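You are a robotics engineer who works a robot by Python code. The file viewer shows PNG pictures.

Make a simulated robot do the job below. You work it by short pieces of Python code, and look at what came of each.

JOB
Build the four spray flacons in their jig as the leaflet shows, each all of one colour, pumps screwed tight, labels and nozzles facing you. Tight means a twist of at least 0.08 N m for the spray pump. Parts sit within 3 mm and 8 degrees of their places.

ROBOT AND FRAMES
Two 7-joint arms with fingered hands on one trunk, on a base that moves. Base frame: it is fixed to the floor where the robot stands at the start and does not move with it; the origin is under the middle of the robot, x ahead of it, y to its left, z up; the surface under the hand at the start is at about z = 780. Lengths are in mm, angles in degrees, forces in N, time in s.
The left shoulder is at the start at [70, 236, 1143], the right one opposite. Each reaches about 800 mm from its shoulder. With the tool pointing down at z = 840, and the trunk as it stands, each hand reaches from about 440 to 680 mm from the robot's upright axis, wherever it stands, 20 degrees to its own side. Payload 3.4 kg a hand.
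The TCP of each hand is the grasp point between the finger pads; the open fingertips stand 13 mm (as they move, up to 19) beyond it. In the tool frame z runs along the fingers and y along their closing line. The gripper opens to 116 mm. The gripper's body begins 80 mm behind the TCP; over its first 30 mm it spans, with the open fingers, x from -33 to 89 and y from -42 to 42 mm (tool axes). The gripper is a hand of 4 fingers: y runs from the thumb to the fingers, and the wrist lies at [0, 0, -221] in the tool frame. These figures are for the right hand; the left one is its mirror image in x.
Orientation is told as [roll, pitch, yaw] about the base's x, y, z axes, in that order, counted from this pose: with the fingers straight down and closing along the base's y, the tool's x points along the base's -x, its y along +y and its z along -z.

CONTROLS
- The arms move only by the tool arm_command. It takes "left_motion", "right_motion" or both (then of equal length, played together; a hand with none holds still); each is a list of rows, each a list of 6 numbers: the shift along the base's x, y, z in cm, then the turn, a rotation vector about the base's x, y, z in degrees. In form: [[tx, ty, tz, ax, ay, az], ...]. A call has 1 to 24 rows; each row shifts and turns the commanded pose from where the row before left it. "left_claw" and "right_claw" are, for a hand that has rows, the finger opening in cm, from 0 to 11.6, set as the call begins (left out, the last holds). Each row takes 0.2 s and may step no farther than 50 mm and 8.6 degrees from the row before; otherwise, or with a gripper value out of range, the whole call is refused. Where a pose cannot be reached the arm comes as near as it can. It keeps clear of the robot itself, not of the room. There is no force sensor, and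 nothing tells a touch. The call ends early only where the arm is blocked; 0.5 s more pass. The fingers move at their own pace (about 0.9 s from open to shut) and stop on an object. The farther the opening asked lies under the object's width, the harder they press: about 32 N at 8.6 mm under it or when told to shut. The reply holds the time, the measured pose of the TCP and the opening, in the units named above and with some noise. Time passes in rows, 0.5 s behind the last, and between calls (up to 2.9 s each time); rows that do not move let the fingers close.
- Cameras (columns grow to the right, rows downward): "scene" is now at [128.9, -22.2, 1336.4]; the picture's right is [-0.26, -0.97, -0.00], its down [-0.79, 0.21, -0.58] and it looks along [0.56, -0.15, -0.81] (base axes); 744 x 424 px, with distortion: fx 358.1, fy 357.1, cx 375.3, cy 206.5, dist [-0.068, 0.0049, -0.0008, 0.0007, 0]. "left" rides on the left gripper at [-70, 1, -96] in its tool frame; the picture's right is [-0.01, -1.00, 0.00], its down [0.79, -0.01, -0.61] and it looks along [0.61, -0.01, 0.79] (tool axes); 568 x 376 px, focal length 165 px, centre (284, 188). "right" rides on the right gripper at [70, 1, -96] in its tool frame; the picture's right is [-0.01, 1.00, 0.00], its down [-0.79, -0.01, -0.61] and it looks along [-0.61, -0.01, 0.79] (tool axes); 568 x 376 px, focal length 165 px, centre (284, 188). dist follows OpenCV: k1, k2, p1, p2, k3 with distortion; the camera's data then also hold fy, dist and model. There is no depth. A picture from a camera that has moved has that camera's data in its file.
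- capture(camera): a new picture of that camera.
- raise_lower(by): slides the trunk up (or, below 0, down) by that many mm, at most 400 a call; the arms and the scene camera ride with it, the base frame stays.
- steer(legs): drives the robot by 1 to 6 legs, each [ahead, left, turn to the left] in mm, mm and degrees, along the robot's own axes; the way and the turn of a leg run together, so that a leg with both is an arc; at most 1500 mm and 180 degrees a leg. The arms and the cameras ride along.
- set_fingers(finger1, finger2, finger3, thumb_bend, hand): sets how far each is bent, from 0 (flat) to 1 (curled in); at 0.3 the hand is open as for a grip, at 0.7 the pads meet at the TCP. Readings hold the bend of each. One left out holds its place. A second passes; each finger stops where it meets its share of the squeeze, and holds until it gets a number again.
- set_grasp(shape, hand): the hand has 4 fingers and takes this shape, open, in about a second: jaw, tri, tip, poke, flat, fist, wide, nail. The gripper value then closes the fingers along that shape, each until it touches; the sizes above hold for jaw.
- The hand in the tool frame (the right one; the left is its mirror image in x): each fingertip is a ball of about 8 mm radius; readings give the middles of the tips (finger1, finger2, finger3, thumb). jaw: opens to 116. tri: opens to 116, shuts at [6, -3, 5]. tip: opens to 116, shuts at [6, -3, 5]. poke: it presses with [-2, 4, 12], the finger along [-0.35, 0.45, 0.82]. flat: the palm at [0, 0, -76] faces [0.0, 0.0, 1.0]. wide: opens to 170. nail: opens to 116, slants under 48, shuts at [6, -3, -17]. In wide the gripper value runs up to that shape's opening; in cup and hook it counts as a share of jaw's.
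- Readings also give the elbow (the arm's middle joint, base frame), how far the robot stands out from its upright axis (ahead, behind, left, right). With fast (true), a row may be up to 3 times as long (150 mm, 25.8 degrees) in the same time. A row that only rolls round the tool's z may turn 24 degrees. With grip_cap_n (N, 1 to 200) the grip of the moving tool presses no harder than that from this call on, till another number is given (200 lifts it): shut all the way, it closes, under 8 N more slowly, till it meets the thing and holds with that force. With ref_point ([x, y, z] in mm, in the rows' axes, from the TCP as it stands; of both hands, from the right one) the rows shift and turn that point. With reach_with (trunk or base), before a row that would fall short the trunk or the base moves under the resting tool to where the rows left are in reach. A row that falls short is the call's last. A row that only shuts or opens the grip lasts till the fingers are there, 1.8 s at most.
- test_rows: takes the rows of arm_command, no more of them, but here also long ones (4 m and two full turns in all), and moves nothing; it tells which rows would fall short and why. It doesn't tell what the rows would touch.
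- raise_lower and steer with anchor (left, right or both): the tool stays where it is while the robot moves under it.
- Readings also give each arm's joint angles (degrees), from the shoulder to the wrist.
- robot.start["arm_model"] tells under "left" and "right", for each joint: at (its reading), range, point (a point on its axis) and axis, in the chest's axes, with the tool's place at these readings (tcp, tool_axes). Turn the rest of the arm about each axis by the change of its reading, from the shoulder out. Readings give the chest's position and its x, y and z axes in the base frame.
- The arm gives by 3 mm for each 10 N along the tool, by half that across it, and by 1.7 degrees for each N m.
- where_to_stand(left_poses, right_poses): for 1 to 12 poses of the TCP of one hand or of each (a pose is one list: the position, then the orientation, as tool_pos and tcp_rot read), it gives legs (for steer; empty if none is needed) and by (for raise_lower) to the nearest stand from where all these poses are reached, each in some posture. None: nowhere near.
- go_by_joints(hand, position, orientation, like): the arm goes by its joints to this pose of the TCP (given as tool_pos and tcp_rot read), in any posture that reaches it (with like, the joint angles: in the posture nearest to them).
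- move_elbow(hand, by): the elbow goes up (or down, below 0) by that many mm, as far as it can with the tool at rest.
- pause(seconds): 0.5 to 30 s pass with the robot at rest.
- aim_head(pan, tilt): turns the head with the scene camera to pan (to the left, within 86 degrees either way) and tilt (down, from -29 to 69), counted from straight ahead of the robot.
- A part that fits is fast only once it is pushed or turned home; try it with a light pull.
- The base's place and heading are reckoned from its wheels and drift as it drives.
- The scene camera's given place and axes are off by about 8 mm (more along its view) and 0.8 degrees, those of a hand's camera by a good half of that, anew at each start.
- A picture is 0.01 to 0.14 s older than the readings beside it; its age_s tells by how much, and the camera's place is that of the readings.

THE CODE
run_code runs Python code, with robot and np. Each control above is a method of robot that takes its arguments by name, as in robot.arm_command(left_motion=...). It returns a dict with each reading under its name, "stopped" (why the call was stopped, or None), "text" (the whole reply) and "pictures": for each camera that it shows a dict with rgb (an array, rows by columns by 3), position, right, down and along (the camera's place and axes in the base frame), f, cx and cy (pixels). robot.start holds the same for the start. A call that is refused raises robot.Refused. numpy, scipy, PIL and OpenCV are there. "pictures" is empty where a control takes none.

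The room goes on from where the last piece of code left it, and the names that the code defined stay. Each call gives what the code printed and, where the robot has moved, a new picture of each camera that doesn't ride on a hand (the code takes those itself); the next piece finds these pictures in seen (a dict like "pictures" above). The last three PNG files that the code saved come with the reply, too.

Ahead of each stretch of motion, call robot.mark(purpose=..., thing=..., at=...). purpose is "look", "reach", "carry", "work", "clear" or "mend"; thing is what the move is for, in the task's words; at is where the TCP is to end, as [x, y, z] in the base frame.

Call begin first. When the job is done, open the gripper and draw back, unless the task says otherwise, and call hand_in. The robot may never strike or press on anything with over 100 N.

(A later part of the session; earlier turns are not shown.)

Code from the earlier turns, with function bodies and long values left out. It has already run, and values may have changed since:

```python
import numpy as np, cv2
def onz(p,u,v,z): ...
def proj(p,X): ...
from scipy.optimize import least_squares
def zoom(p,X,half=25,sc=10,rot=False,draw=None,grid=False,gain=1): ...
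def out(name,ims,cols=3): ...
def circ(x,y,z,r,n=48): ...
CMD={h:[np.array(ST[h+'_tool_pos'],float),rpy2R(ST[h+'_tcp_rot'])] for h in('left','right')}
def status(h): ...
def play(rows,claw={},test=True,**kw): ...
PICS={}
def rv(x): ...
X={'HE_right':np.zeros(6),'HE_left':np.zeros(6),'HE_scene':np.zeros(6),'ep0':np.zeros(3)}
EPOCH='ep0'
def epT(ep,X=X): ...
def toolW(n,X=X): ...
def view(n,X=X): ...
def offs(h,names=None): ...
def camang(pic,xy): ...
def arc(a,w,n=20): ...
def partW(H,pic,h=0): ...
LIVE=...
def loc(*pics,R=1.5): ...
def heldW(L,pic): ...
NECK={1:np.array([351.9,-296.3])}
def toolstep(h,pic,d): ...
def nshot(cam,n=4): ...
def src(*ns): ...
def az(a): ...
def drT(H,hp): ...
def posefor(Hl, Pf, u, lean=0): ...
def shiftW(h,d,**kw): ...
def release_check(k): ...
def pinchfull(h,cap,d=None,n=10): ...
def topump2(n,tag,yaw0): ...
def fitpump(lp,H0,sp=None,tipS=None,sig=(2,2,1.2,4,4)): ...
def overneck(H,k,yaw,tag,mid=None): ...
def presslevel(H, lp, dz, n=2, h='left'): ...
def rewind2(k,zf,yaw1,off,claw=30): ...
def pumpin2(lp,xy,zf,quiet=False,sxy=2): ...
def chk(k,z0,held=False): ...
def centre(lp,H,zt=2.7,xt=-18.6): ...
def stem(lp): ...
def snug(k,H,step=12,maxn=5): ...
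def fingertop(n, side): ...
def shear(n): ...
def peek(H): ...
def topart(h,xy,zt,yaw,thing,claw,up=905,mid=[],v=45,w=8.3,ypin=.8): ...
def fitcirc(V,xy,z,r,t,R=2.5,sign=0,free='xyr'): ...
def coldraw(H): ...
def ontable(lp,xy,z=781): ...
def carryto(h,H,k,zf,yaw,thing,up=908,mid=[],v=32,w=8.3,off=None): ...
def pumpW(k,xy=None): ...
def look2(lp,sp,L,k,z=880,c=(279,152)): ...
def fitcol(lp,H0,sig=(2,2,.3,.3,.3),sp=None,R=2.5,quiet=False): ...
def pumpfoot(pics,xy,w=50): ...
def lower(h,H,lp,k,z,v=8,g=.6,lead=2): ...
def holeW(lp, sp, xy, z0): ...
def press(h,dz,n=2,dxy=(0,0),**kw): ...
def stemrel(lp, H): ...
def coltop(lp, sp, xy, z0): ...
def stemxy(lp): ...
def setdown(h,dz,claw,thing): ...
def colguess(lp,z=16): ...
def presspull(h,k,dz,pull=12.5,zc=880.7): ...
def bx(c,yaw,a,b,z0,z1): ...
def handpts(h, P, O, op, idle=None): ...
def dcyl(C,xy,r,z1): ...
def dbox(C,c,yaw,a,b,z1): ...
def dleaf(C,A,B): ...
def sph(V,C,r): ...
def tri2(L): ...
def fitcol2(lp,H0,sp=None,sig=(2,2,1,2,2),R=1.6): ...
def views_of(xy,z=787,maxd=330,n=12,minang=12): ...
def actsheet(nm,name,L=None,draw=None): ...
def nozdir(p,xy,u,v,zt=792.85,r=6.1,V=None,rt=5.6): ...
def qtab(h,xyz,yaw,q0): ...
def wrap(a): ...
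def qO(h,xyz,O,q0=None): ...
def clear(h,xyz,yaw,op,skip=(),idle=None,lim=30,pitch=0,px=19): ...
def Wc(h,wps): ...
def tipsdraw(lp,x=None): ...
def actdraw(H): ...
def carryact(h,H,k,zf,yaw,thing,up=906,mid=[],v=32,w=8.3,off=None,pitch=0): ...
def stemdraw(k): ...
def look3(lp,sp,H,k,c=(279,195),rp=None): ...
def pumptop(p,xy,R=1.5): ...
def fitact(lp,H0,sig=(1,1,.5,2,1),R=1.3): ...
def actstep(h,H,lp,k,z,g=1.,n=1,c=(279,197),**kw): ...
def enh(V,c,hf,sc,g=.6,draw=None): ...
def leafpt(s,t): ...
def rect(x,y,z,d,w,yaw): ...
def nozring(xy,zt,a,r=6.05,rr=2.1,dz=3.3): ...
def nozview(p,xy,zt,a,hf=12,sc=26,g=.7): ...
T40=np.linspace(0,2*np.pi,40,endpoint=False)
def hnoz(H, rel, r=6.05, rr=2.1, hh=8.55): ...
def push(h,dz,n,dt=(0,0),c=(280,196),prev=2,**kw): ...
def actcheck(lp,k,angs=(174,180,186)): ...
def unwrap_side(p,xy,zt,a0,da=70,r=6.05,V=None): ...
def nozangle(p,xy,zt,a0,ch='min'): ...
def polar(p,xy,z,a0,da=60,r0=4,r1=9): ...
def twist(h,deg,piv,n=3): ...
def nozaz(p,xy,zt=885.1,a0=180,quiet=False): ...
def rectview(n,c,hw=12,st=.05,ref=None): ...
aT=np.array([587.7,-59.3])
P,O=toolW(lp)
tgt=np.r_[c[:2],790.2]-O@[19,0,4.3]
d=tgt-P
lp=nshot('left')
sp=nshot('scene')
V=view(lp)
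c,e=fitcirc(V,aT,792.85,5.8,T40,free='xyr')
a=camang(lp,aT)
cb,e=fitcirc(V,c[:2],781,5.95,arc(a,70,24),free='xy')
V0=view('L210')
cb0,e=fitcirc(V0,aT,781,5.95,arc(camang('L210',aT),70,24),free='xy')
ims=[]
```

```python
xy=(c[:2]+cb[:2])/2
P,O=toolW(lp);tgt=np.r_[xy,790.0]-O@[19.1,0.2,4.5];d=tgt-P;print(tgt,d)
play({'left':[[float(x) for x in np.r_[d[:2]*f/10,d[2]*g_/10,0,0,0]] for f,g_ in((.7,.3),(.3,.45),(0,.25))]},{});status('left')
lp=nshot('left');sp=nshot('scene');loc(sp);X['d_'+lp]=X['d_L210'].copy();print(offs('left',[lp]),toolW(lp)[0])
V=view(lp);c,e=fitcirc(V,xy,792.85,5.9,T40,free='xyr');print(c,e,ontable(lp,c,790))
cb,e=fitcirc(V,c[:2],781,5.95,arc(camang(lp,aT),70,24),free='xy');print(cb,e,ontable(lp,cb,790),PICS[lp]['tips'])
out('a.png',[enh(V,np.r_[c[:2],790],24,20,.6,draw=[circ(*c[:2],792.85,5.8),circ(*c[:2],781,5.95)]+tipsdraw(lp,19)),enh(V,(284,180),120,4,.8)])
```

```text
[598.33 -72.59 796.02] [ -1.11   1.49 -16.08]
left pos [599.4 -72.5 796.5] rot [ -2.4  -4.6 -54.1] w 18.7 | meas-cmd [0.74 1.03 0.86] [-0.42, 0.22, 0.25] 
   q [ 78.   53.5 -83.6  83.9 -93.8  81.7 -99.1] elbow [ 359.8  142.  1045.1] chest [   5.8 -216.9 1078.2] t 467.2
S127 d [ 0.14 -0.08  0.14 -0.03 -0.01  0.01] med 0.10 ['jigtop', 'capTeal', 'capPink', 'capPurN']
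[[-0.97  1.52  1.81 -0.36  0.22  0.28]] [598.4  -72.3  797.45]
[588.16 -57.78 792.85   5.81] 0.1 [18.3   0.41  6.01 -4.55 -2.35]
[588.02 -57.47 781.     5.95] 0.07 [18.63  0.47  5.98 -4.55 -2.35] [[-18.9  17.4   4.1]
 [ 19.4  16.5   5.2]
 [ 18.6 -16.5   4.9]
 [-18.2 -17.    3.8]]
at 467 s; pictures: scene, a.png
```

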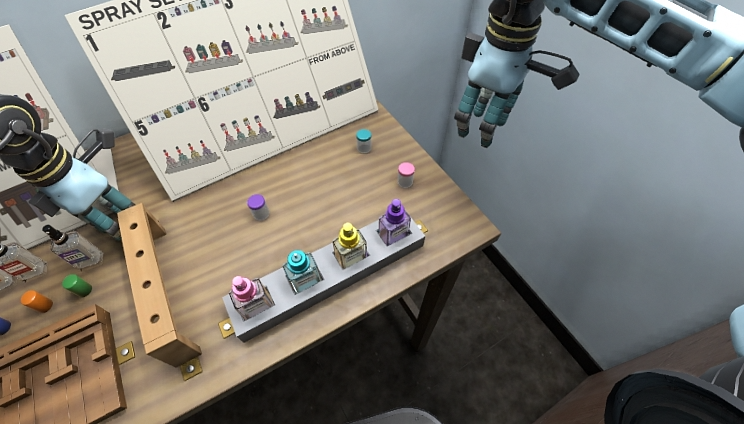

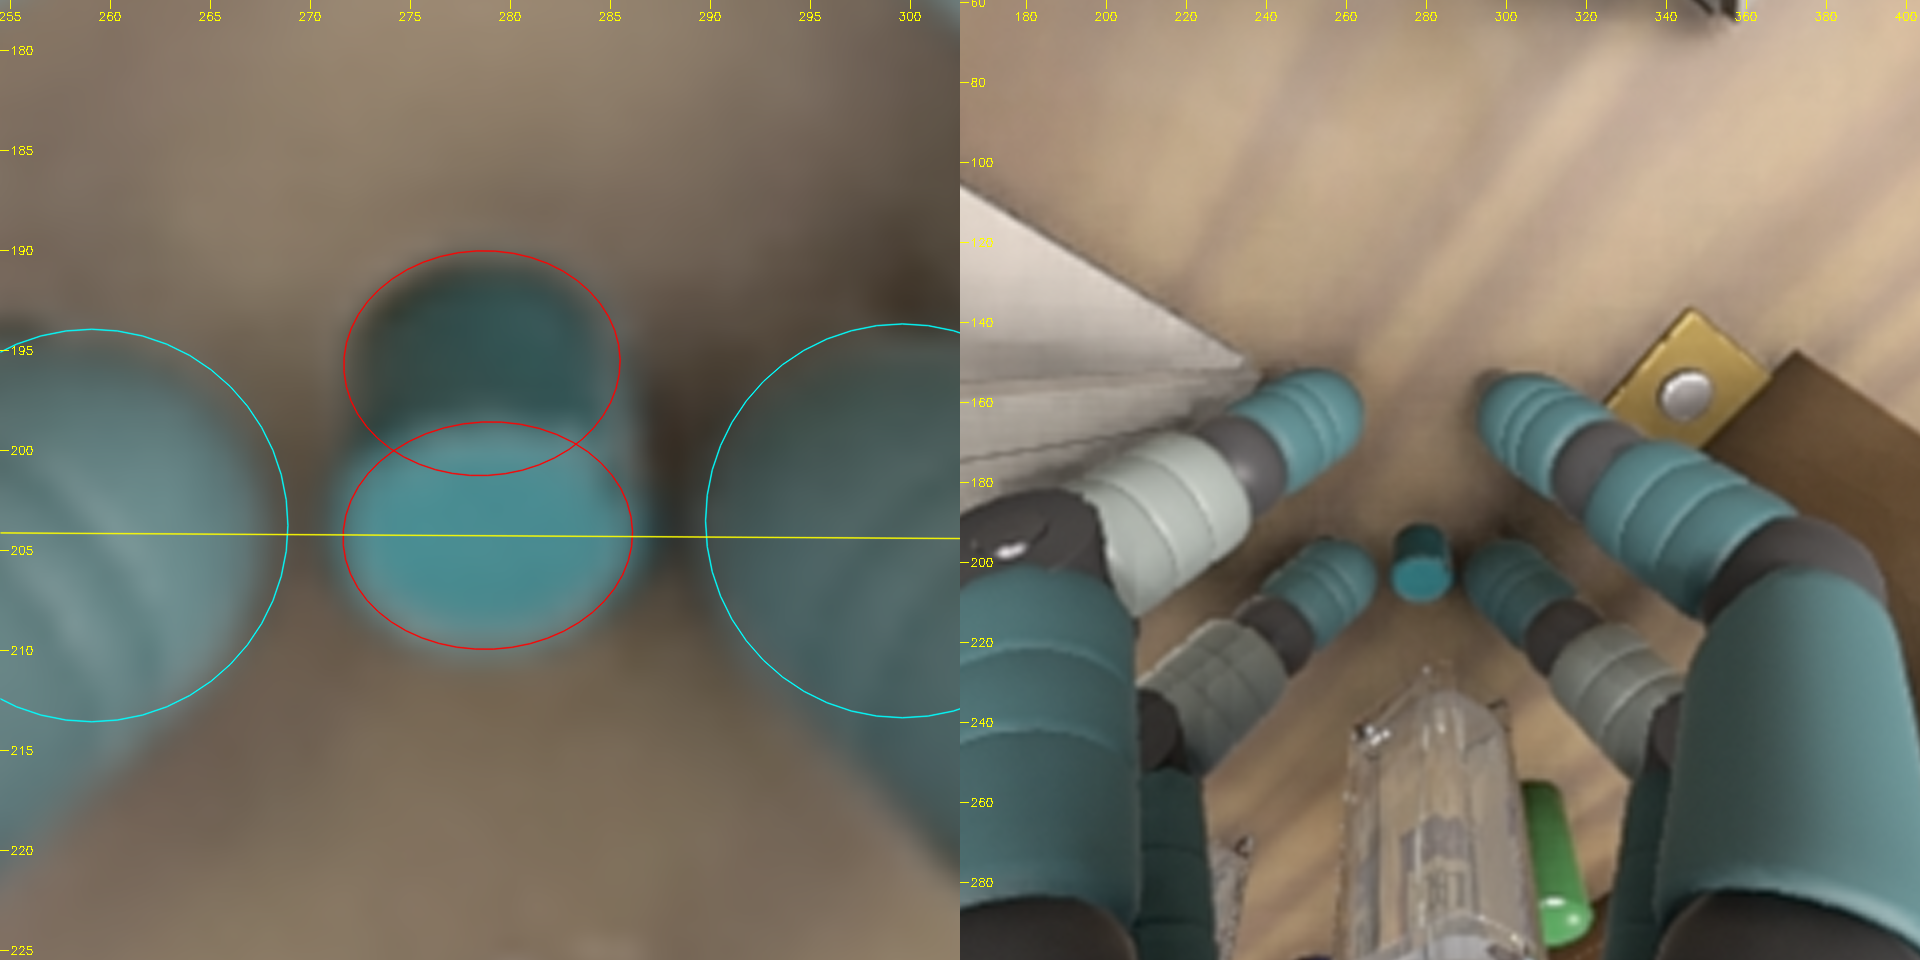

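```python
d=toolstep('left',lp,[-0.5,0.25,0]);d[2]=-1.1
pinchfull('left',16,d,n=12)
lp=nshot('left');X['d_'+lp]=X['d_L210'].copy();print(toolW(lp)[0],PICS[lp]['tips'])
H=fitact(lp,[18.2,0,14,-4.55,-2.35])
out('a.png',[enh(view(lp),(280,200),24,20,.6,draw=heldW(actdraw(H),lp)+tipsdraw(lp,19)),enh(view(lp),(280,200),24,20,.6)])
```

```text
left pos [599.1 -72.5 794.9] rot [ -2.3  -4.5 -54.1] w 4.3 | meas-cmd [-0.06  1.29  0.36] [-0.28, 0.2, 0.26] 
   q [ 78.   53.2 -83.6  83.5 -93.9  81.7 -99.3] elbow [ 360.2  141.6 1043.5] chest [   5.6 -216.9 1078.2] t 469.7
   tips [[-18.9, 4.0, 2.8], [19.0, 11.3, 3.8], [19.4, -10.0, 3.6], [-17.9, -5.9, 2.8]]
[598.89 -72.98 796.05] [[-18.9   4.    2.8]
 [ 19.   11.3   3.8]
 [ 19.4 -10.    3.6]
 [-17.9  -5.9   2.8]]
held [19.68  1.43 13.24 -9.   -2.14] +- [0.72 0.19 0.86 1.08 0.95] med 0.23
at 470 s; pictures: scene, a.png
```

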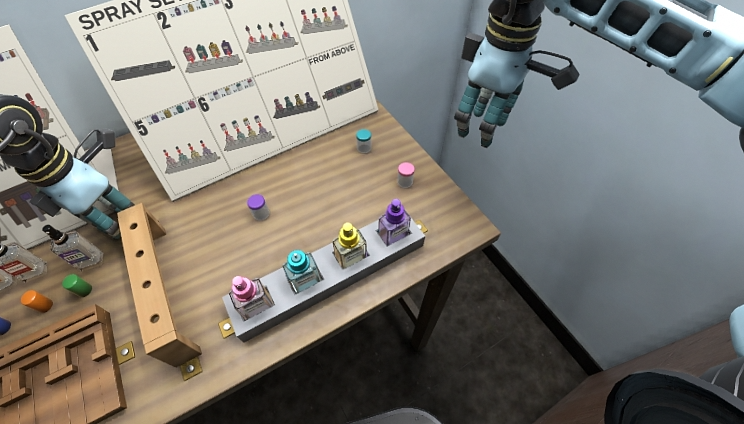

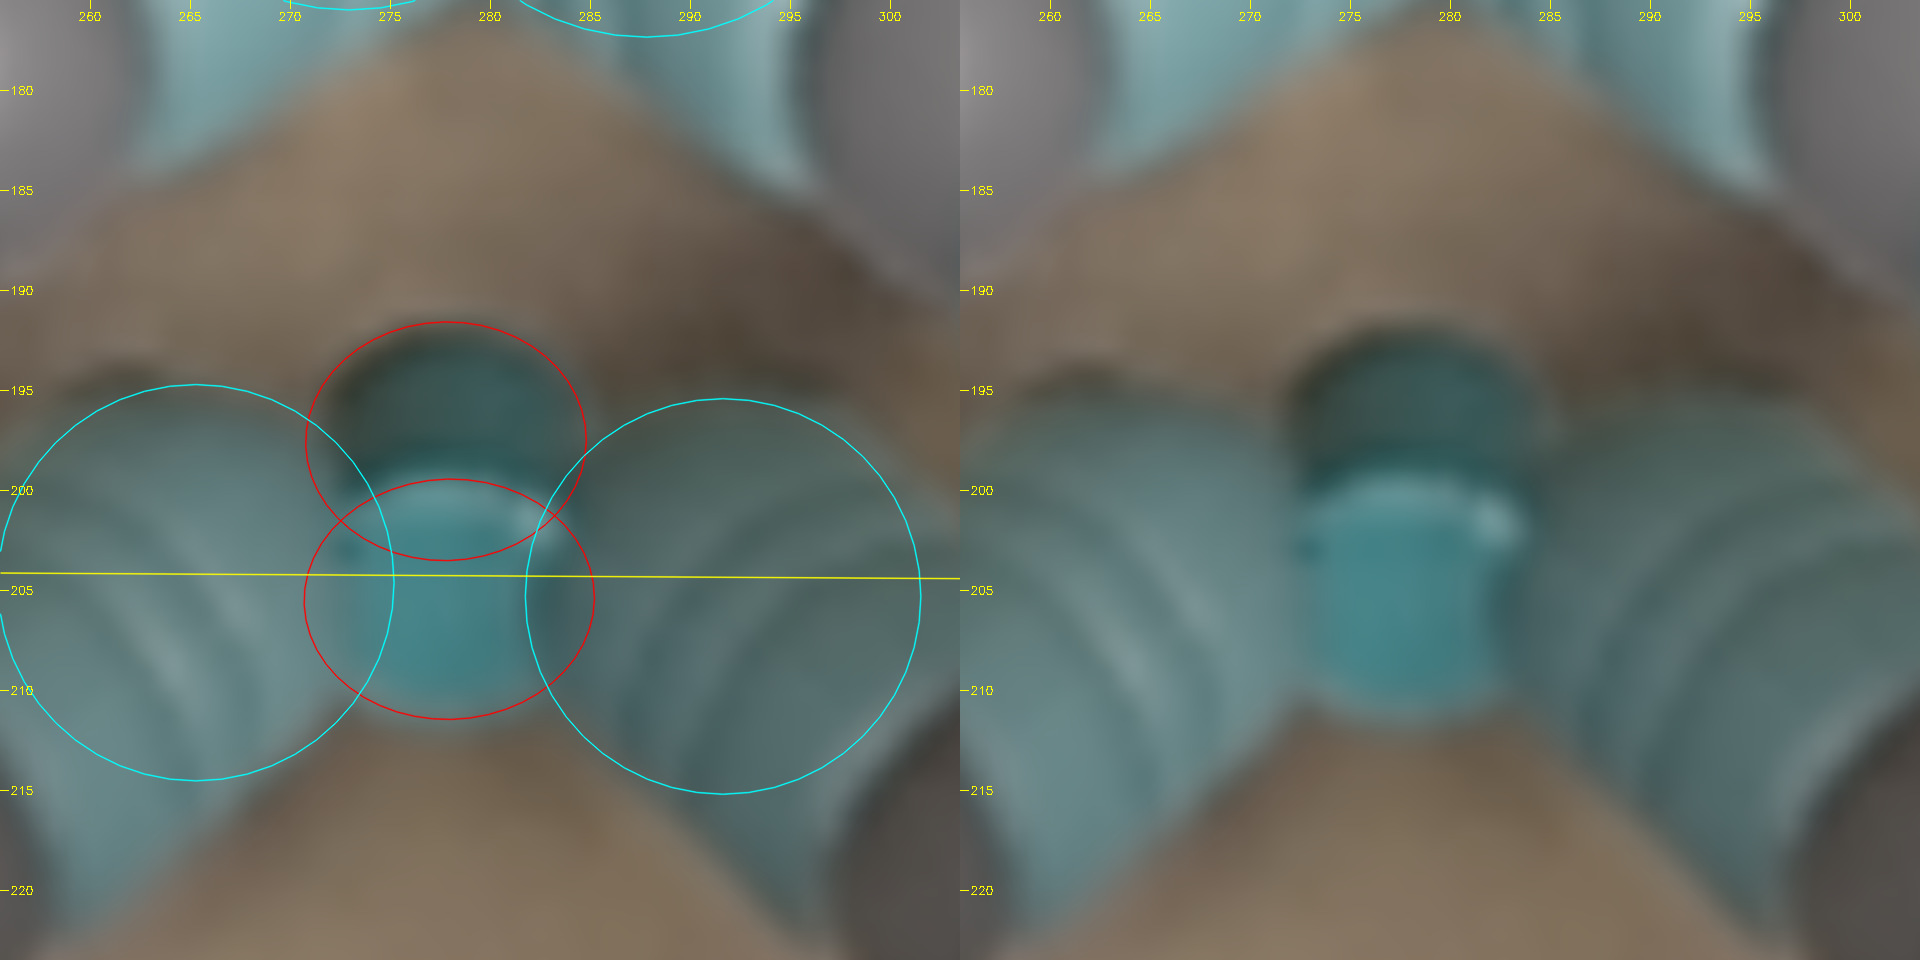

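```python
for i in range(172,209,2):
    n='L%d'%i;print(n,PICS[n]['tips'].round(1).tolist())
robot.mark(purpose='carry',thing='teal spray nozzle',at=[371,-290,898])
shiftW('left',[0,0,60],v=16)
lp=nshot('left');X['d_'+lp]=X['d_L210'].copy();print(toolW(lp)[0],PICS[lp]['tips'])
H=fitact(lp,[19.3,1.2,13.5,-4.55,-2.35]);H2=fitact(lp,[19.3,1.2,13.5,-4.55,-2.35],sig=(1,1,.5,.1,.1))
out('a.png',[enh(view(lp),(280,200),24,20,.6,draw=heldW(actdraw(H2),lp)+tipsdraw(lp,19)),enh(view(lp),(280,200),24,20,.6)])
```

```text
L172 [[-19.5, 4.6, 3.5], [19.9, 9.9, 3.3], [18.6, -11.0, 4.7], [-19.2, -5.2, 3.1]]
L174 [[-19.5, 4.6, 3.5], [19.9, 9.9, 3.3], [18.6, -11.0, 4.7], [-19.2, -5.2, 3.1]]
L176 [[-19.5, 4.6, 3.5], [19.9, 9.9, 3.3], [18.6, -11.0, 4.7], [-19.2, -5.2, 3.1]]
L178 [[-19.5, 4.6, 3.5], [20.3, 10.2, 2.9], [19.3, -10.9, 2.5], [-20.2, -3.6, 2.2]]
L180 [[-19.5, 4.6, 3.5], [20.3, 10.2, 2.9], [19.3, -10.9, 2.5], [-20.2, -3.6, 2.2]]
L182 [[-19.2, 19.8, 4.9], [18.8, 20.9, 5.1], [18.7, -21.7, 4.0], [-18.0, -19.8, 5.2]]
L184 [[-19.2, 19.8, 4.9], [18.8, 20.9, 5.1], [18.7, -21.7, 4.0], [-18.0, -19.8, 5.2]]
L186 [[-19.3, 7.8, 4.1], [19.4, 10.1, 4.2], [19.0, -12.0, 4.5], [-18.8, -2.6, 2.5]]
L188 [[-19.3, 7.8, 4.1], [19.4, 10.1, 4.2], [19.0, -12.0, 4.5], [-18.8, -2.6, 2.5]]
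L190 [[-19.3, 7.8, 4.1], [19.5, 9.7, 3.9], [18.7, -11.3, 4.1], [-18.8, -2.6, 2.5]]
L192 [[-19.3, 7.8, 4.1], [19.5, 9.7, 3.9], [18.7, -11.3, 4.1], [-18.8, -2.6, 2.5]]
L194 [[-19.6, 19.7, 5.0], [19.1, 19.5, 4.7], [18.3, -18.9, 3.7], [-18.8, -19.0, 4.9]]
L196 [[-19.0, 9.6, 3.9], [19.2, 4.3, 4.5], [18.1, -5.7, 3.8], [-18.9, -10.7, 2.8]]
L198 [[-19.0, 9.6, 3.9], [19.2, 4.3, 4.5], [18.1, -5.7, 3.8], [-18.9, -10.7, 2.8]]
L200 [[-19.0, 9.6, 3.9], [19.2, 4.3, 4.5], [18.1, -5.7, 3.8], [-18.9, -10.7, 2.8]]
L202 [[-19.0, 9.6, 3.9], [19.2, 4.3, 4.5], [18.1, -5.7, 3.8], [-17.7, -10.2, 2.1]]
L204 [[-19.3, 17.3, 3.8], [19.2, 18.2, 4.7], [18.4, -18.0, 4.2], [-17.6, -18.9, 4.5]]
L206 [[-18.7, 12.7, 3.3], [19.1, 4.7, 4.3], [19.0, -5.7, 4.0], [-18.0, -9.3, 3.5]]
L208 [[-18.7, 18.7, 3.9], [19.1, 17.9, 4.4], [19.2, -18.1, 4.3], [-18.0, -18.6, 4.1]]
left pos [599.2 -72.6 854.9] rot [ -2.3  -4.5 -53.9] w 4.3 | meas-cmd [0.04 1.19 0.36] [-0.28, 0.2, 0.46] 
   q [ 83.7  54.2 -81.9  85.2 -91.1  88.2 -98.4] elbow [ 358.6  144.4 1064.8] chest [   4.1 -217.5 1081.4] t 471.1
[598.94 -72.48 855.18] [[-18.9   4.    2.8]
 [ 19.   11.3   3.8]
 [ 19.4 -10.    3.6]
 [-17.9  -5.9   2.8]]
held [19.75  1.28 13.62 -8.43 -2.07] +- [0.41 0.19 0.46 1.03 0.97] med 0.18
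held [19.59  1.29 14.05 -4.58 -2.35] +- [0.56 0.21 0.62 0.11 0.1 ] med 0.51
at 471 s; pictures: scene, a.png
```

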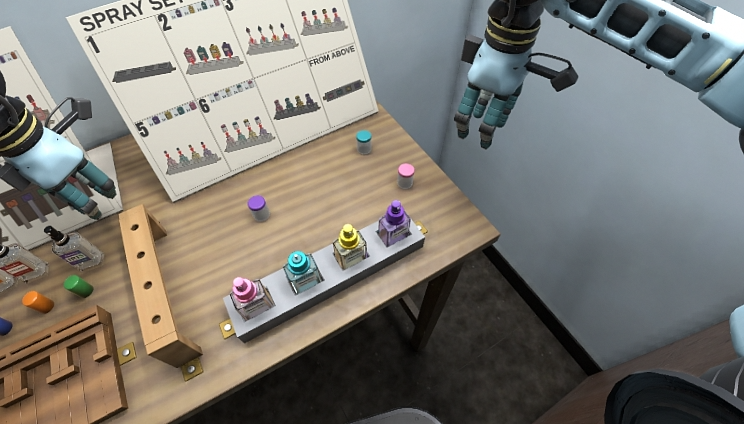

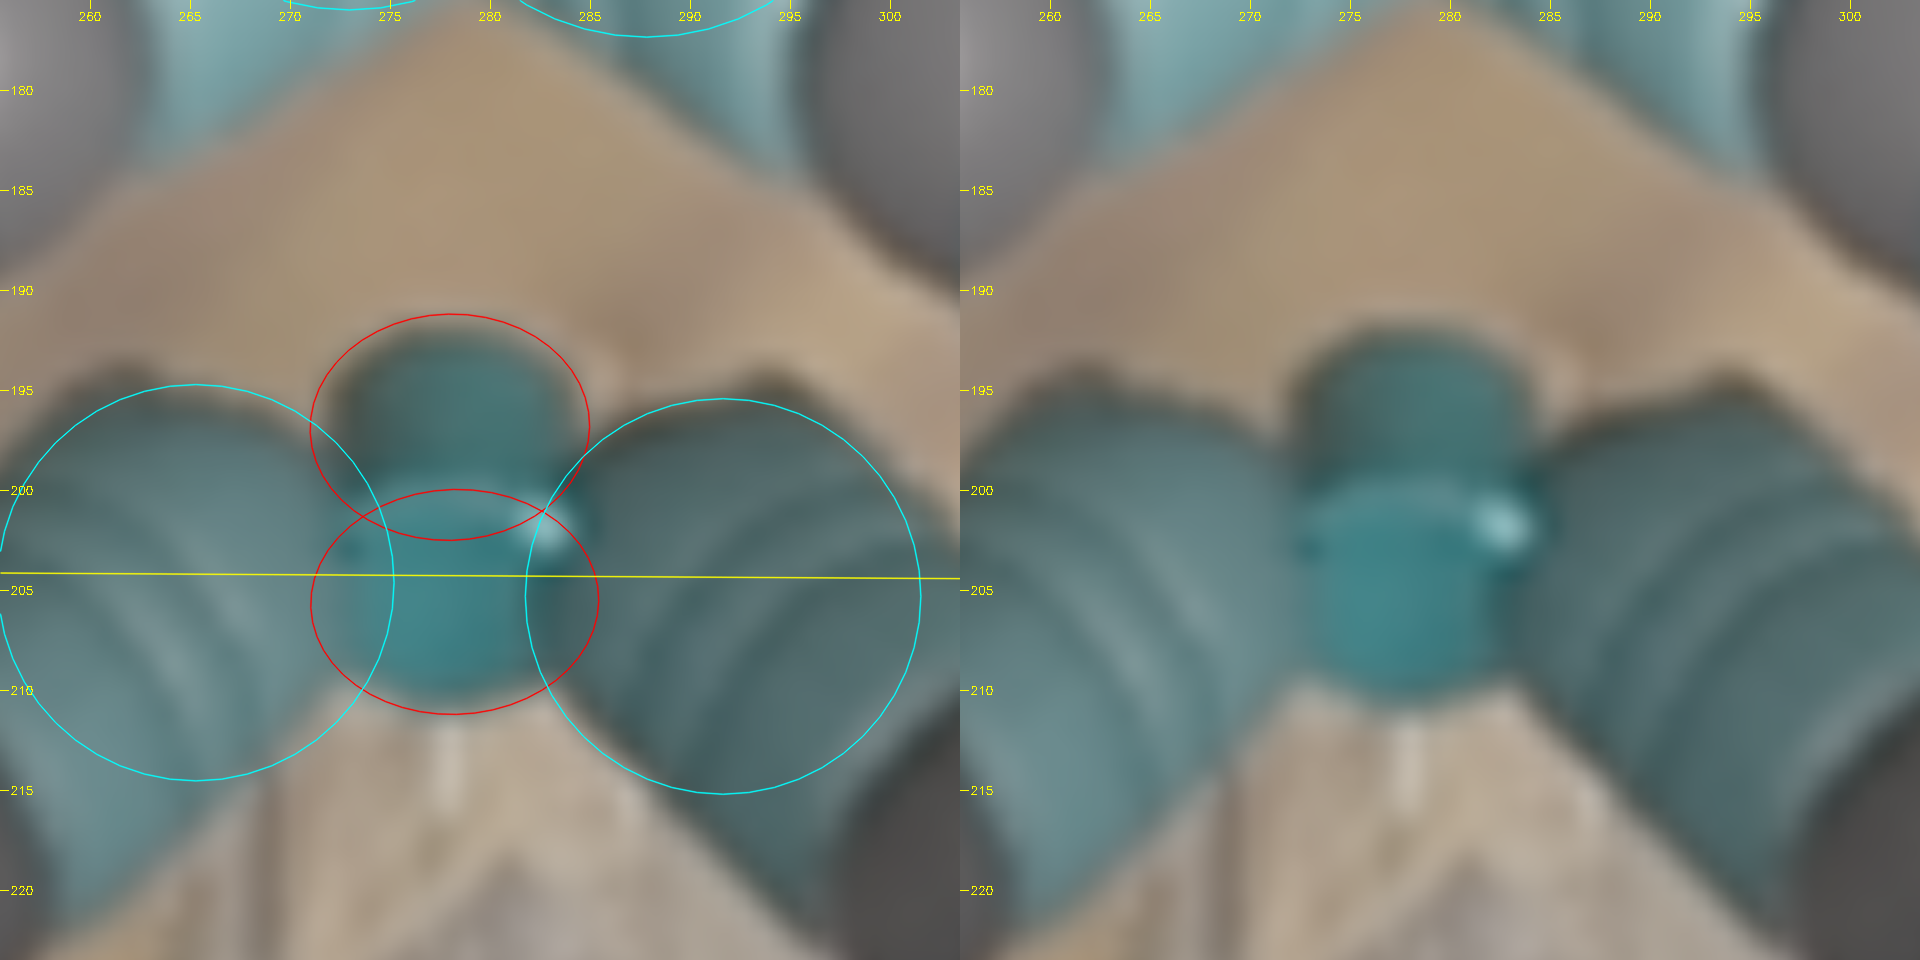

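```python
h='left';k=1
H=np.array([19.65,1.3,13.7,-4.8,-2.3])
lp,sp=carryact(h,H,k,885,16,'teal spray nozzle',up=912,off=[0.3,-0.4,0.4,0.1,0.3,0.5],v=36)
print(pumptop(lp,NECK[k]),np.degrees(camang(sp,NECK[k])))
f=partW(H,lp)
L_=heldW(actdraw(H),lp)+stemdraw(k)
out('a.png',[zoom(view(lp),(280,196),30,16,draw=L_,gain=1.2),enh(view(sp),(*NECK[k],888),20,24,.7)])
```

```text
left pos [ 370.4 -292.8  899.3] rot [-2.7 -5.3 16.1] w 4.3 | meas-cmd [ 1.07  0.09 -0.64] [-0.14, -0.29, 0.35] 
   q [ 92.9  24.3 -84.4 115.9 -90.7  95.5  32.3] elbow [ 403.8    9.6 1091.1] chest [   3.9 -217.6 1076.4] t 474.7
L215 d [-0.78 -0.45  0.12 -0.03  0.04 -0.04] med 0.23 ['jigtop', 'capPink']
S128 d [ 0.05 -0.12  0.22 -0.03 -0.02  0.01] med 0.11 ['jigtop', 'capTeal', 'capPink']
[[-0.63 -0.83 -0.66 -0.13 -0.23  0.44]] [ 350.77 -297.55  883.8 ]
[ 352.15 -296.09] 175.34966897420964
at 475 s; pictures: scene, a.png
```

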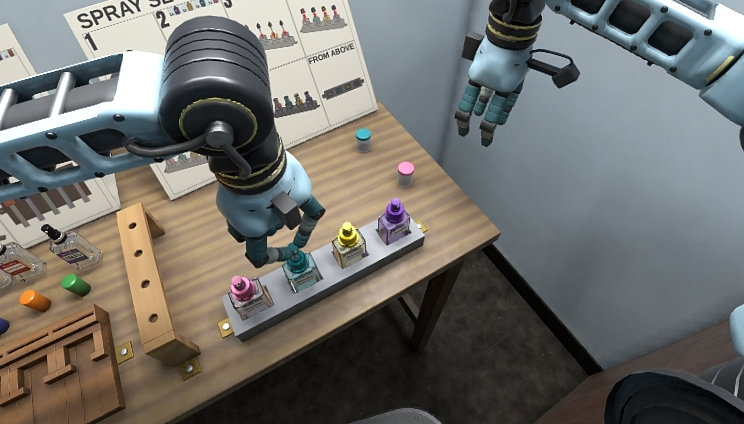

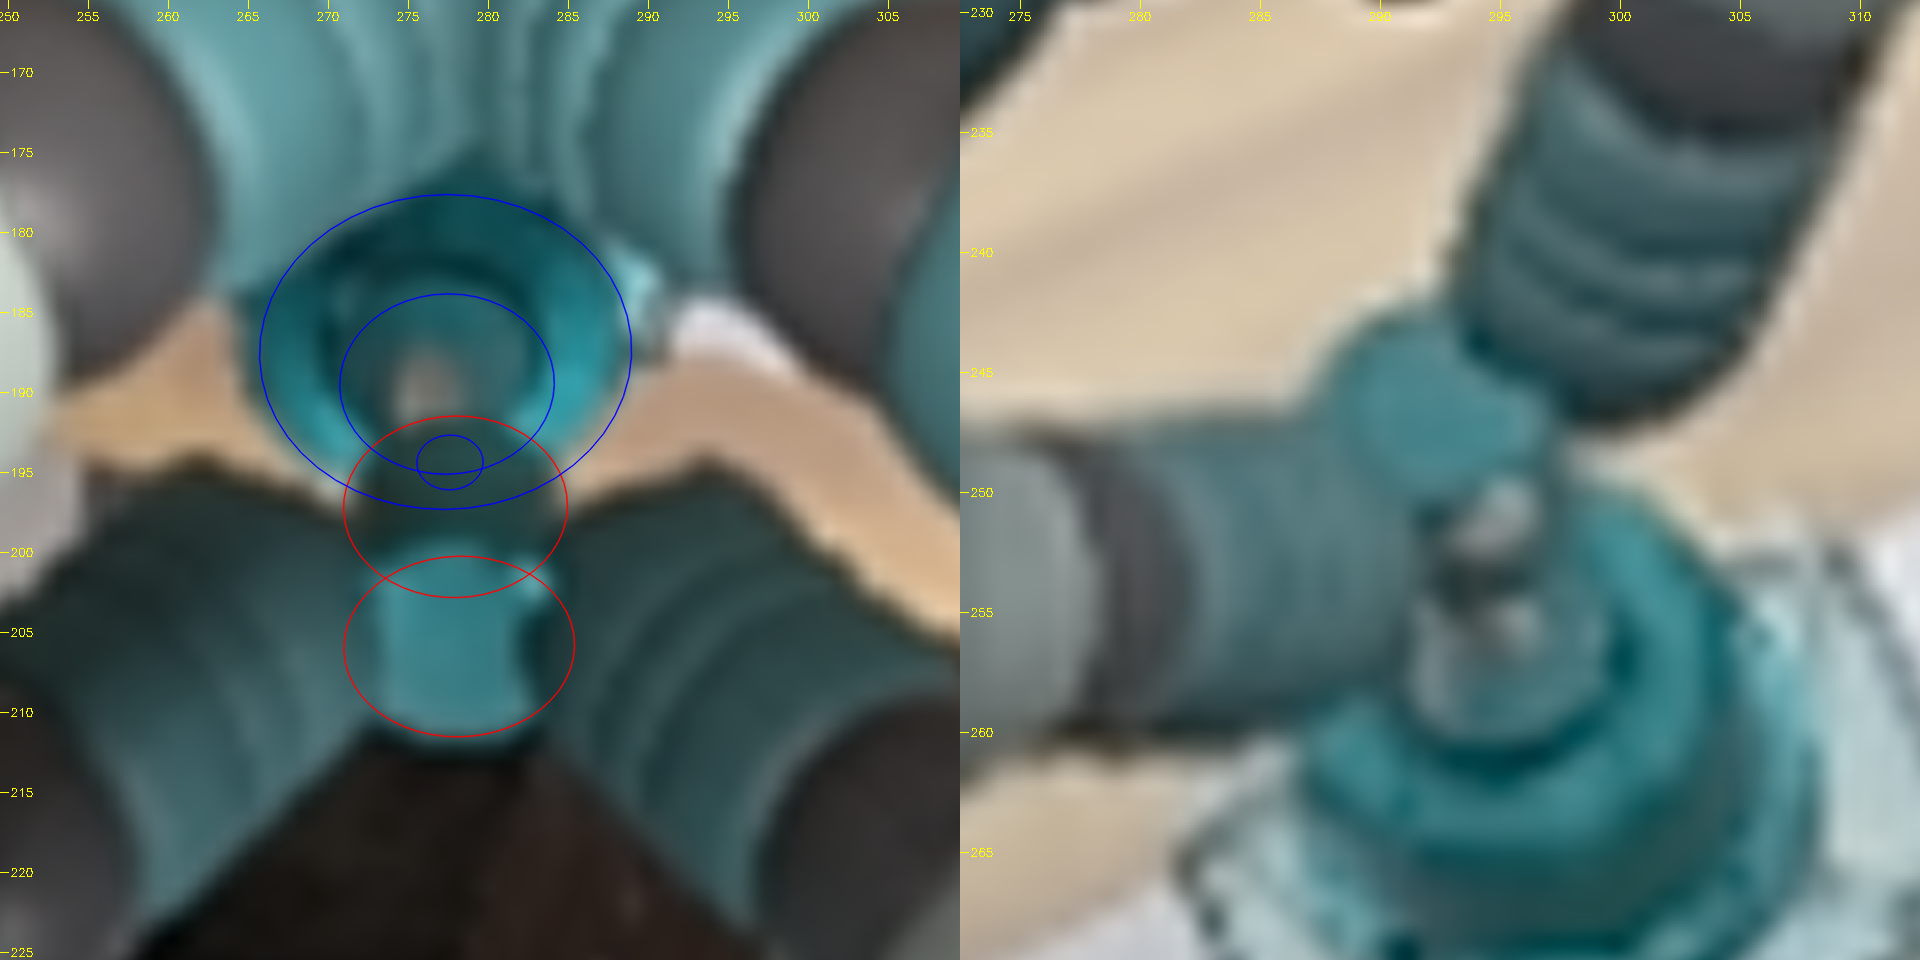

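```python
sp=nshot('scene',12);loc(sp);Vs=view(sp)
zt=partW(H,lp,11.85);print(zt)
ct,e=fitcirc(Vs,zt[:2],zt[2],5.8,np.r_[arc(np.pi,35,14),arc(0,25,10),arc(np.pi/4,20,8)],R=1.5,free='xy');print(ct,e)
def insaz(V,ct,zt,a0=180):
    # centroid of the white insert -> azimuth
    im=np.asarray(V['rgb'],float);c=proj(V,np.r_[ct[:2],zt-3.3]+6.05*az(a0))[0];u0,v0=int(round(c[0])),int(round(c[1]))
    U,W=np.meshgrid(np.arange(u0-3,u0+4),np.arange(v0-3,v0+3));w=im[W,U].min(2);print(w.round());m=np.hypot(U-c[0],W-c[1])<2.6
    w=np.clip(w-np.percentile(w[m],35),0,None)*m;uc=(U*w).sum()/w.sum();vc=(W*w).sum()/w.sum()
    f=lambda x:proj(V,np.r_[ct[:2],zt-x[1]]+6.05*az(x[0]))[0]-[uc,vc]
    s=least_squares(f,[a0,3.3]);print(uc,vc,s.x);return s.x[0]
a=insaz(Vs,ct,zt[2])
out('a.png',[nozview(sp,ct,zt[2],a_,hf=10,sc=31) for a_ in (170,180,190)]+[nozview(sp,zt,zt[2],a_,hf=10,sc=31) for a_ in (170,180,190)])
```

```text
S129 d [ 0.07 -0.11  0.19 -0.03 -0.01  0.02] med 0.11 ['jigtop', 'capTeal', 'capPink']
[ 350.66 -297.5   895.65]
[ 351.97 -297.55  895.65    5.8 ] 0.11
[[40. 39. 40. 45. 50. 39. 70.]
 [46. 43. 42. 41. 36. 37. 75.]
 [40. 39. 45. 94. 81. 35. 46.]
 [16. 32. 70. 98. 92. 40. 37.]
 [29. 53. 88. 86. 58. 35. 32.]
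 [36. 27. 38. 38. 31. 32. 32.]]
295.0047418927118 251.04861001865297 [185.54   2.99]
at 475 s; pictures: a.png
```

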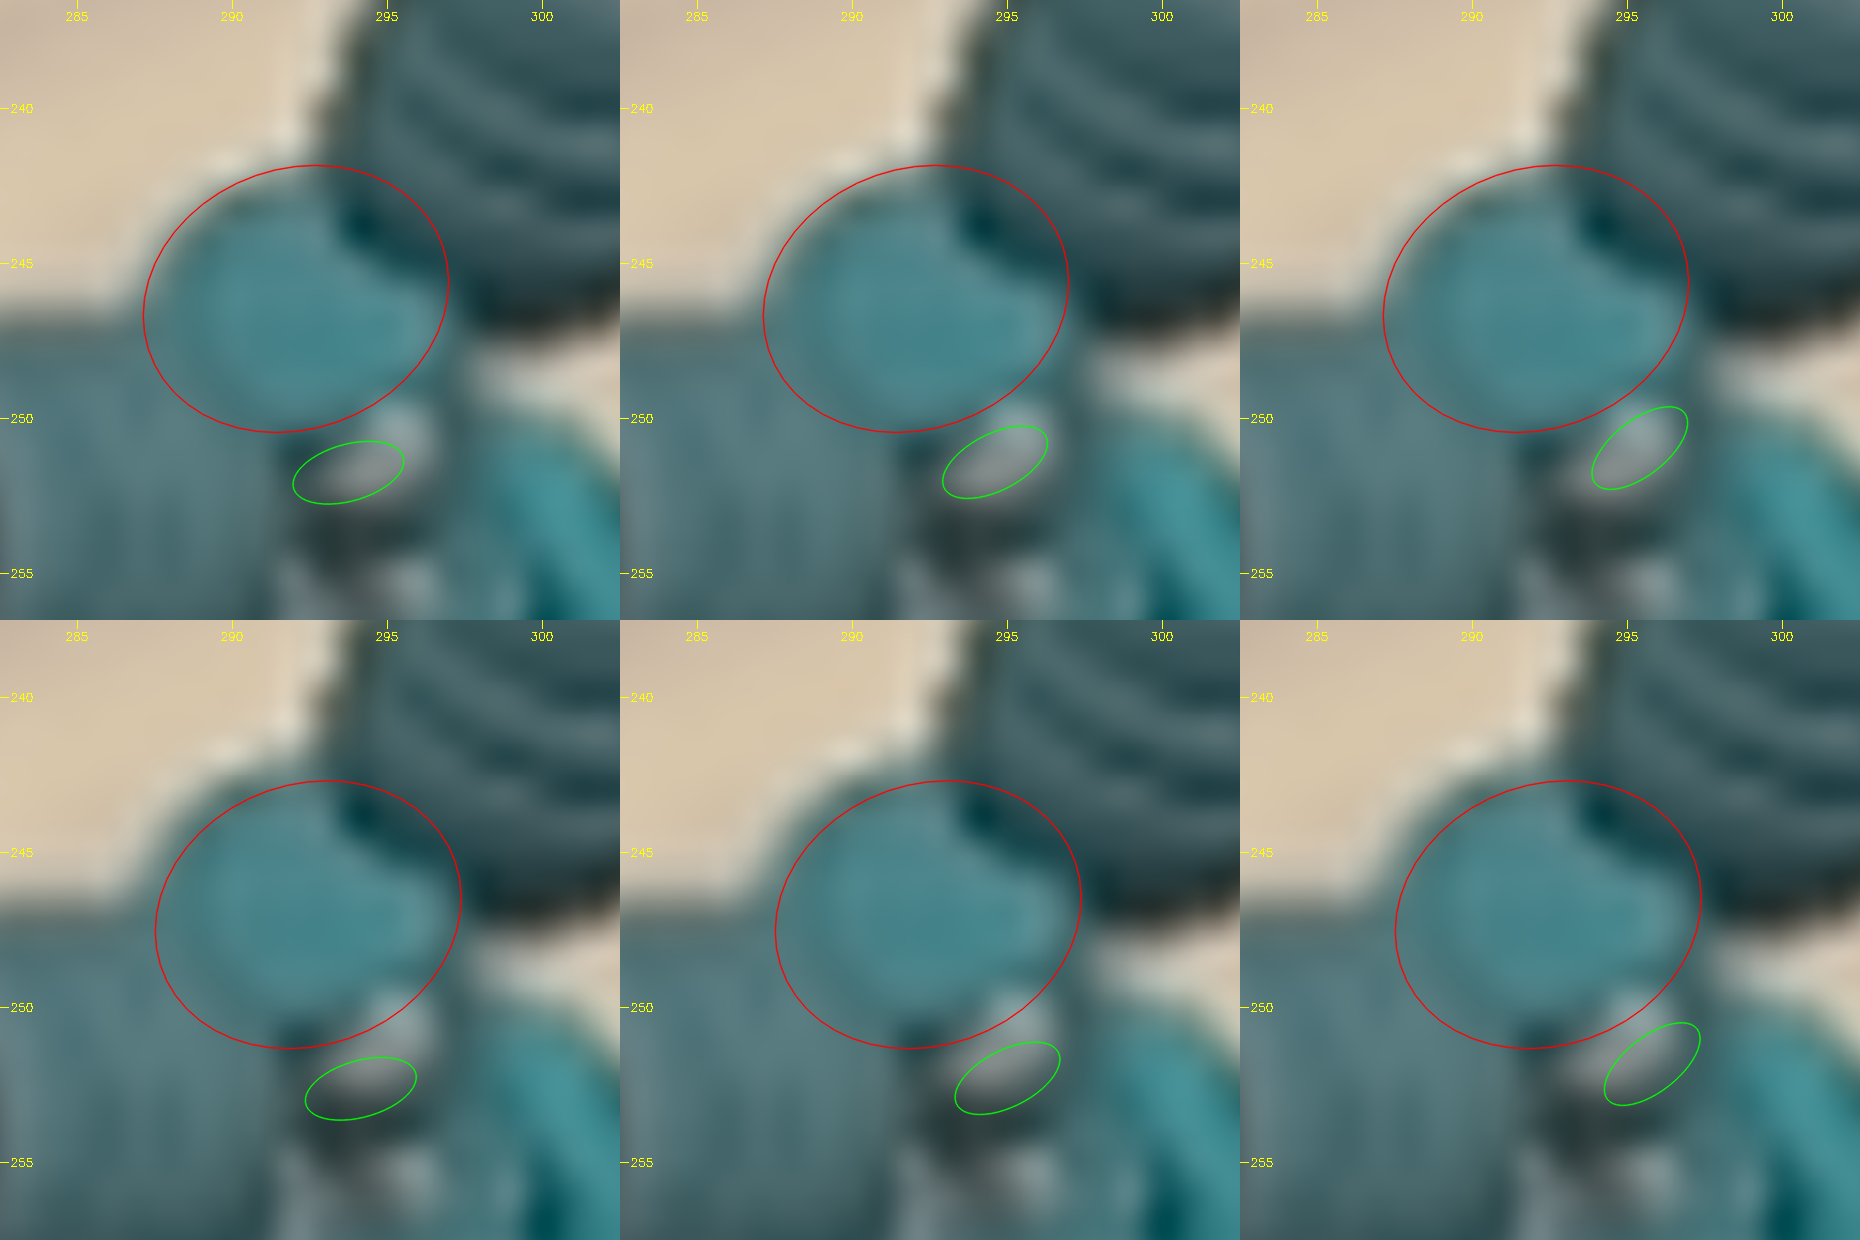

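```python
for kk in (0,2,3):
    c_,e=fitcirc(Vs,NECK[kk],885.2,5.8,T40,R=1.5,free='xy');print(kk,c_,e);insaz(Vs,c_,885.2)
a=camang(sp,NECK[1])
pc,e=fitcirc(Vs,NECK[1],870,10.95,np.r_[arc(a+.35,40,16),arc(a+np.pi/2,25,10)],R=1.5,free='xy');print('collar',pc,e)
pt,e=fitcirc(Vs,NECK[1],873,6.1,arc(a+.2,60,20),R=1.2,free='xy');print('turret',pt,e)
pl=pumptop(lp,NECK[1]);Vl=view(lp)
dl=np.r_[pl,872]-Vl['position'];dl/=-dl[2];ds=np.r_[ct[:2],zt[2]]-Vs['position'];ds/=-ds[2];print(dl,ds)
ps=(pc[:2]+pt[:2])/2
for dz in (-1,0,1,2): print(dz,'hand',(zt[:2]-(pl+dl[:2]*dz)).round(2),'scene',((ct[:2]-ds[:2]*dz)-ps).round(2))
out('a.png',[enh(Vs,(*NECK[k],872),16,30,.7,draw=[circ(*pc[:2],870,10.95),circ(*pt[:2],873,6.1),circ(*pt[:2],880.7,1.9)]),enh(Vl,(*pl,874),16,30,.7,draw=[circ(*pl,870,10.95),circ(*pl,873,6.1),circ(*pl,880.7,1.9)])])
```

```text
0 [ 349.95 -225.23  885.2     5.8 ] 0.23
[[147. 151. 148. 162. 105.  52.  55.]
 [151. 138.  44. 105.  53.  43.  53.]
 [138. 116.  16.  42.  38.  45.  47.]
 [ 65. 148. 139.  86.  41.  45.  41.]
 [ 66.  79.  74.  68.  33.  37.  37.]
 [ 38.  42.  27.  27.  30.  41.  49.]]
237.91900362916527 284.73193665456944 [175.35   1.78]
2 [ 351.57 -368.51  885.2     5.8 ] 0.1
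[[148. 145. 143. 143. 134.  96. 164.]
 [145. 142. 144. 138.  54.  23. 168.]
 [132. 136. 114.  92. 109.  40. 169.]
 [  9.  18. 139. 199.  48.  13.  35.]
 [  0.   0.  57.  53.  32.  40. 138.]
 [ 15.  13.  24.  34.  15.  28. 105.]]
348.5433326213177 229.15492164592115 [176.25   0.24]
3 [ 352.89 -440.79  885.2     5.8 ] 0.2
[[131. 131. 120. 124.  93. 117. 143.]
 [114. 110.  91. 138.  59. 107. 116.]
 [ 45.  40.  99. 155.  76. 110. 112.]
 [ 12.  30. 131.  96.  75. 104. 114.]
 [ 21.  37.  74.  56.  40.  84. 111.]
 [ 21.  18.  26.  20.  31.  86. 108.]]
397.9440181869849 205.0710429099176 [185.15   2.2 ]
collar [ 351.65 -296.81  870.     10.95] 0.15
turret [ 351.4  -296.19  873.      6.1 ] 0.1
[-0.61 -0.18 -1.  ] [ 0.61 -0.05 -1.  ]
-1 hand [-2.1  -1.59] scene [ 1.06 -1.1 ]
0 hand [-1.49 -1.41] scene [ 0.44 -1.05]
1 hand [-0.88 -1.23] scene [-0.17 -1.  ]
2 hand [-0.27 -1.05] scene [-0.78 -0.95]
at 475 s; pictures: a.png
```

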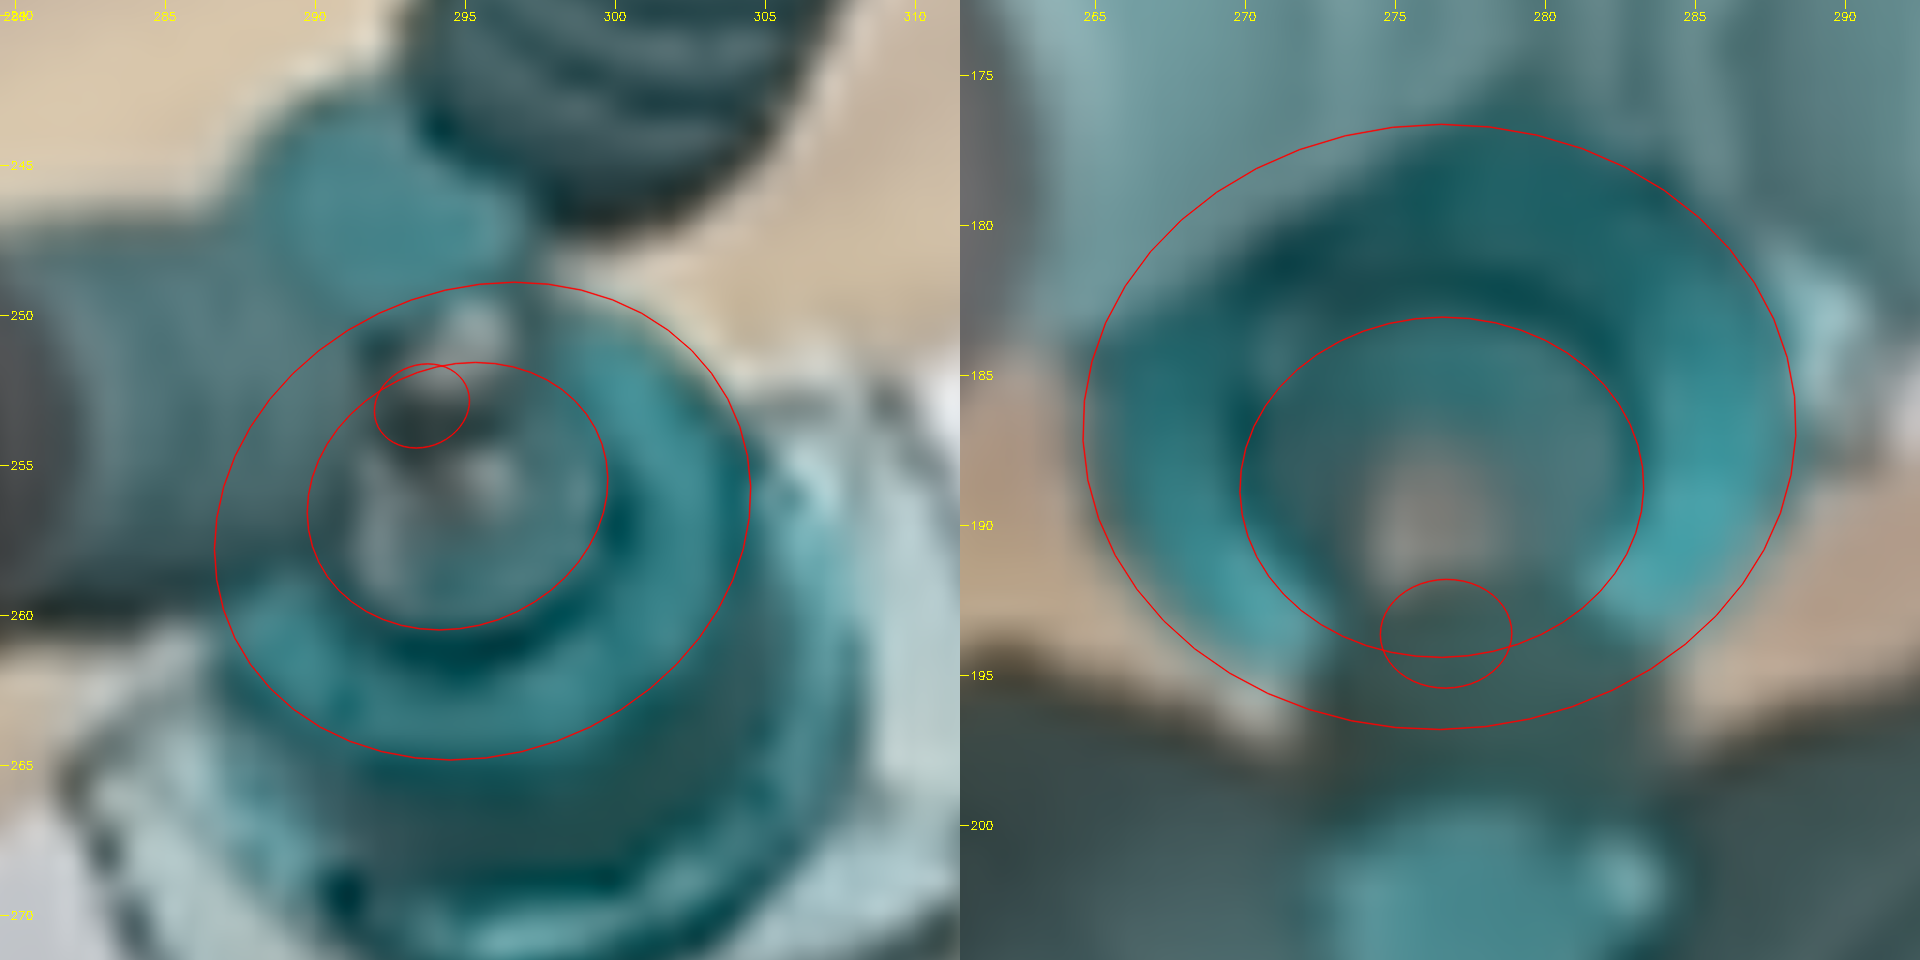

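```python
t,R=epT(EPOCH)
P,O=CMD[h][0].copy(),CMD[h][1].copy();cpt=P+O@H[:3];Rz=rv([0,0,-4]);P2=cpt+Rz@(P-cpt)+R.T@np.array([.55,1.1,-3.3])
d=P2-P;play({h:[[float(x) for x in np.r_[d/20,0,0,-2]]]*2},{});status(h)
def both(h,H,k,c=(280,196)):
    lp=nshot(h);sp=nshot('scene',8);loc(lp,sp);Vs=view(sp);Vl=view(lp);zt=partW(H,lp,11.85);print('offs',offs(h,[lp]),'top',zt)
    ct,e=fitcirc(Vs,zt[:2]+[.8,0],zt[2],5.8,np.r_[arc(np.pi,35,14),arc(0,25,10),arc(np.pi/4,20,8)],R=1.5,free='xy');print(ct,e)
    a=camang(sp,NECK[k]);pc,e=fitcirc(Vs,NECK[k],870,10.95,np.r_[arc(a+.35,40,16),arc(a+np.pi/2,25,10)],R=1.5,free='xy');print('collar',pc,e)
    pl=pumptop(lp,NECK[k]);dl=np.r_[pl,872]-Vl['position'];dl/=-dl[2];ds=np.r_[ct[:2],zt[2]]-Vs['position'];ds/=-ds[2]
    for dz in (0,1,2): print(dz,'hand',(zt[:2]-(pl+dl[:2]*dz)).round(2),'scene',((ct[:2]-ds[:2]*dz)-pc[:2]).round(2))
    insaz(Vs,ct,zt[2])
    out('a.png',[enh(Vl,c,20,24,.7,draw=heldW(actdraw(H),lp)+[circ(*pl,873,6.1)]),nozview(sp,ct,zt[2],180,hf=16,sc=30)]);return lp,sp
lp,sp=both(h,H,k)
```

```text
left pos [ 369.9 -293.7  896.7] rot [-2.5 -5.2 12.2] w 4.3 | meas-cmd [-0.23 -0.65  0.06] [0.01, -0.14, 0.46] 
   q [ 92.5  24.7 -84.7 116.  -91.1  95.1  28.1] elbow [ 400.7   11.5 1089. ] chest [   3.9 -217.6 1076.4] t 475.5
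L216 d [ 0.16 -0.16 -0.44  0.05  0.    0.13] med 0.20 ['jigtop', 'capPink']
S130 d [-0.04 -0.16  0.28 -0.03 -0.02  0.01] med 0.13 ['jigtop', 'capTeal', 'capPink', 'capPurN']
offs [[-0.41 -0.49 -0.12  0.12 -0.16  0.6 ]] top [ 351.43 -296.09  892.89]
[ 352.45 -295.61  892.89    5.8 ] 0.09
collar [ 351.86 -296.43  870.     10.95] 0.15
0 hand [-1.29 -0.09] scene [0.6  0.82]
1 hand [-0.65  0.06] scene [-0.01  0.86]
2 hand [-0.02  0.2 ] scene [-0.62  0.91]
[[ 41.  38.  39.  40.  28.  29.  30.]
 [ 44.  41.  44.  47.  22.  21.  29.]
 [ 36.  24.  25.  27. 120.  78.  28.]
 [ 44.   2.  41.  47.  83.  64.  26.]
 [ 50.  16.  49.  63.  54.  28.  23.]
 [ 48.  11.  18.  20.  20.  20.  28.]]
293.7500226223871 252.66764697010828 [184.53   3.02]
at 476 s; pictures: scene, a.png
```

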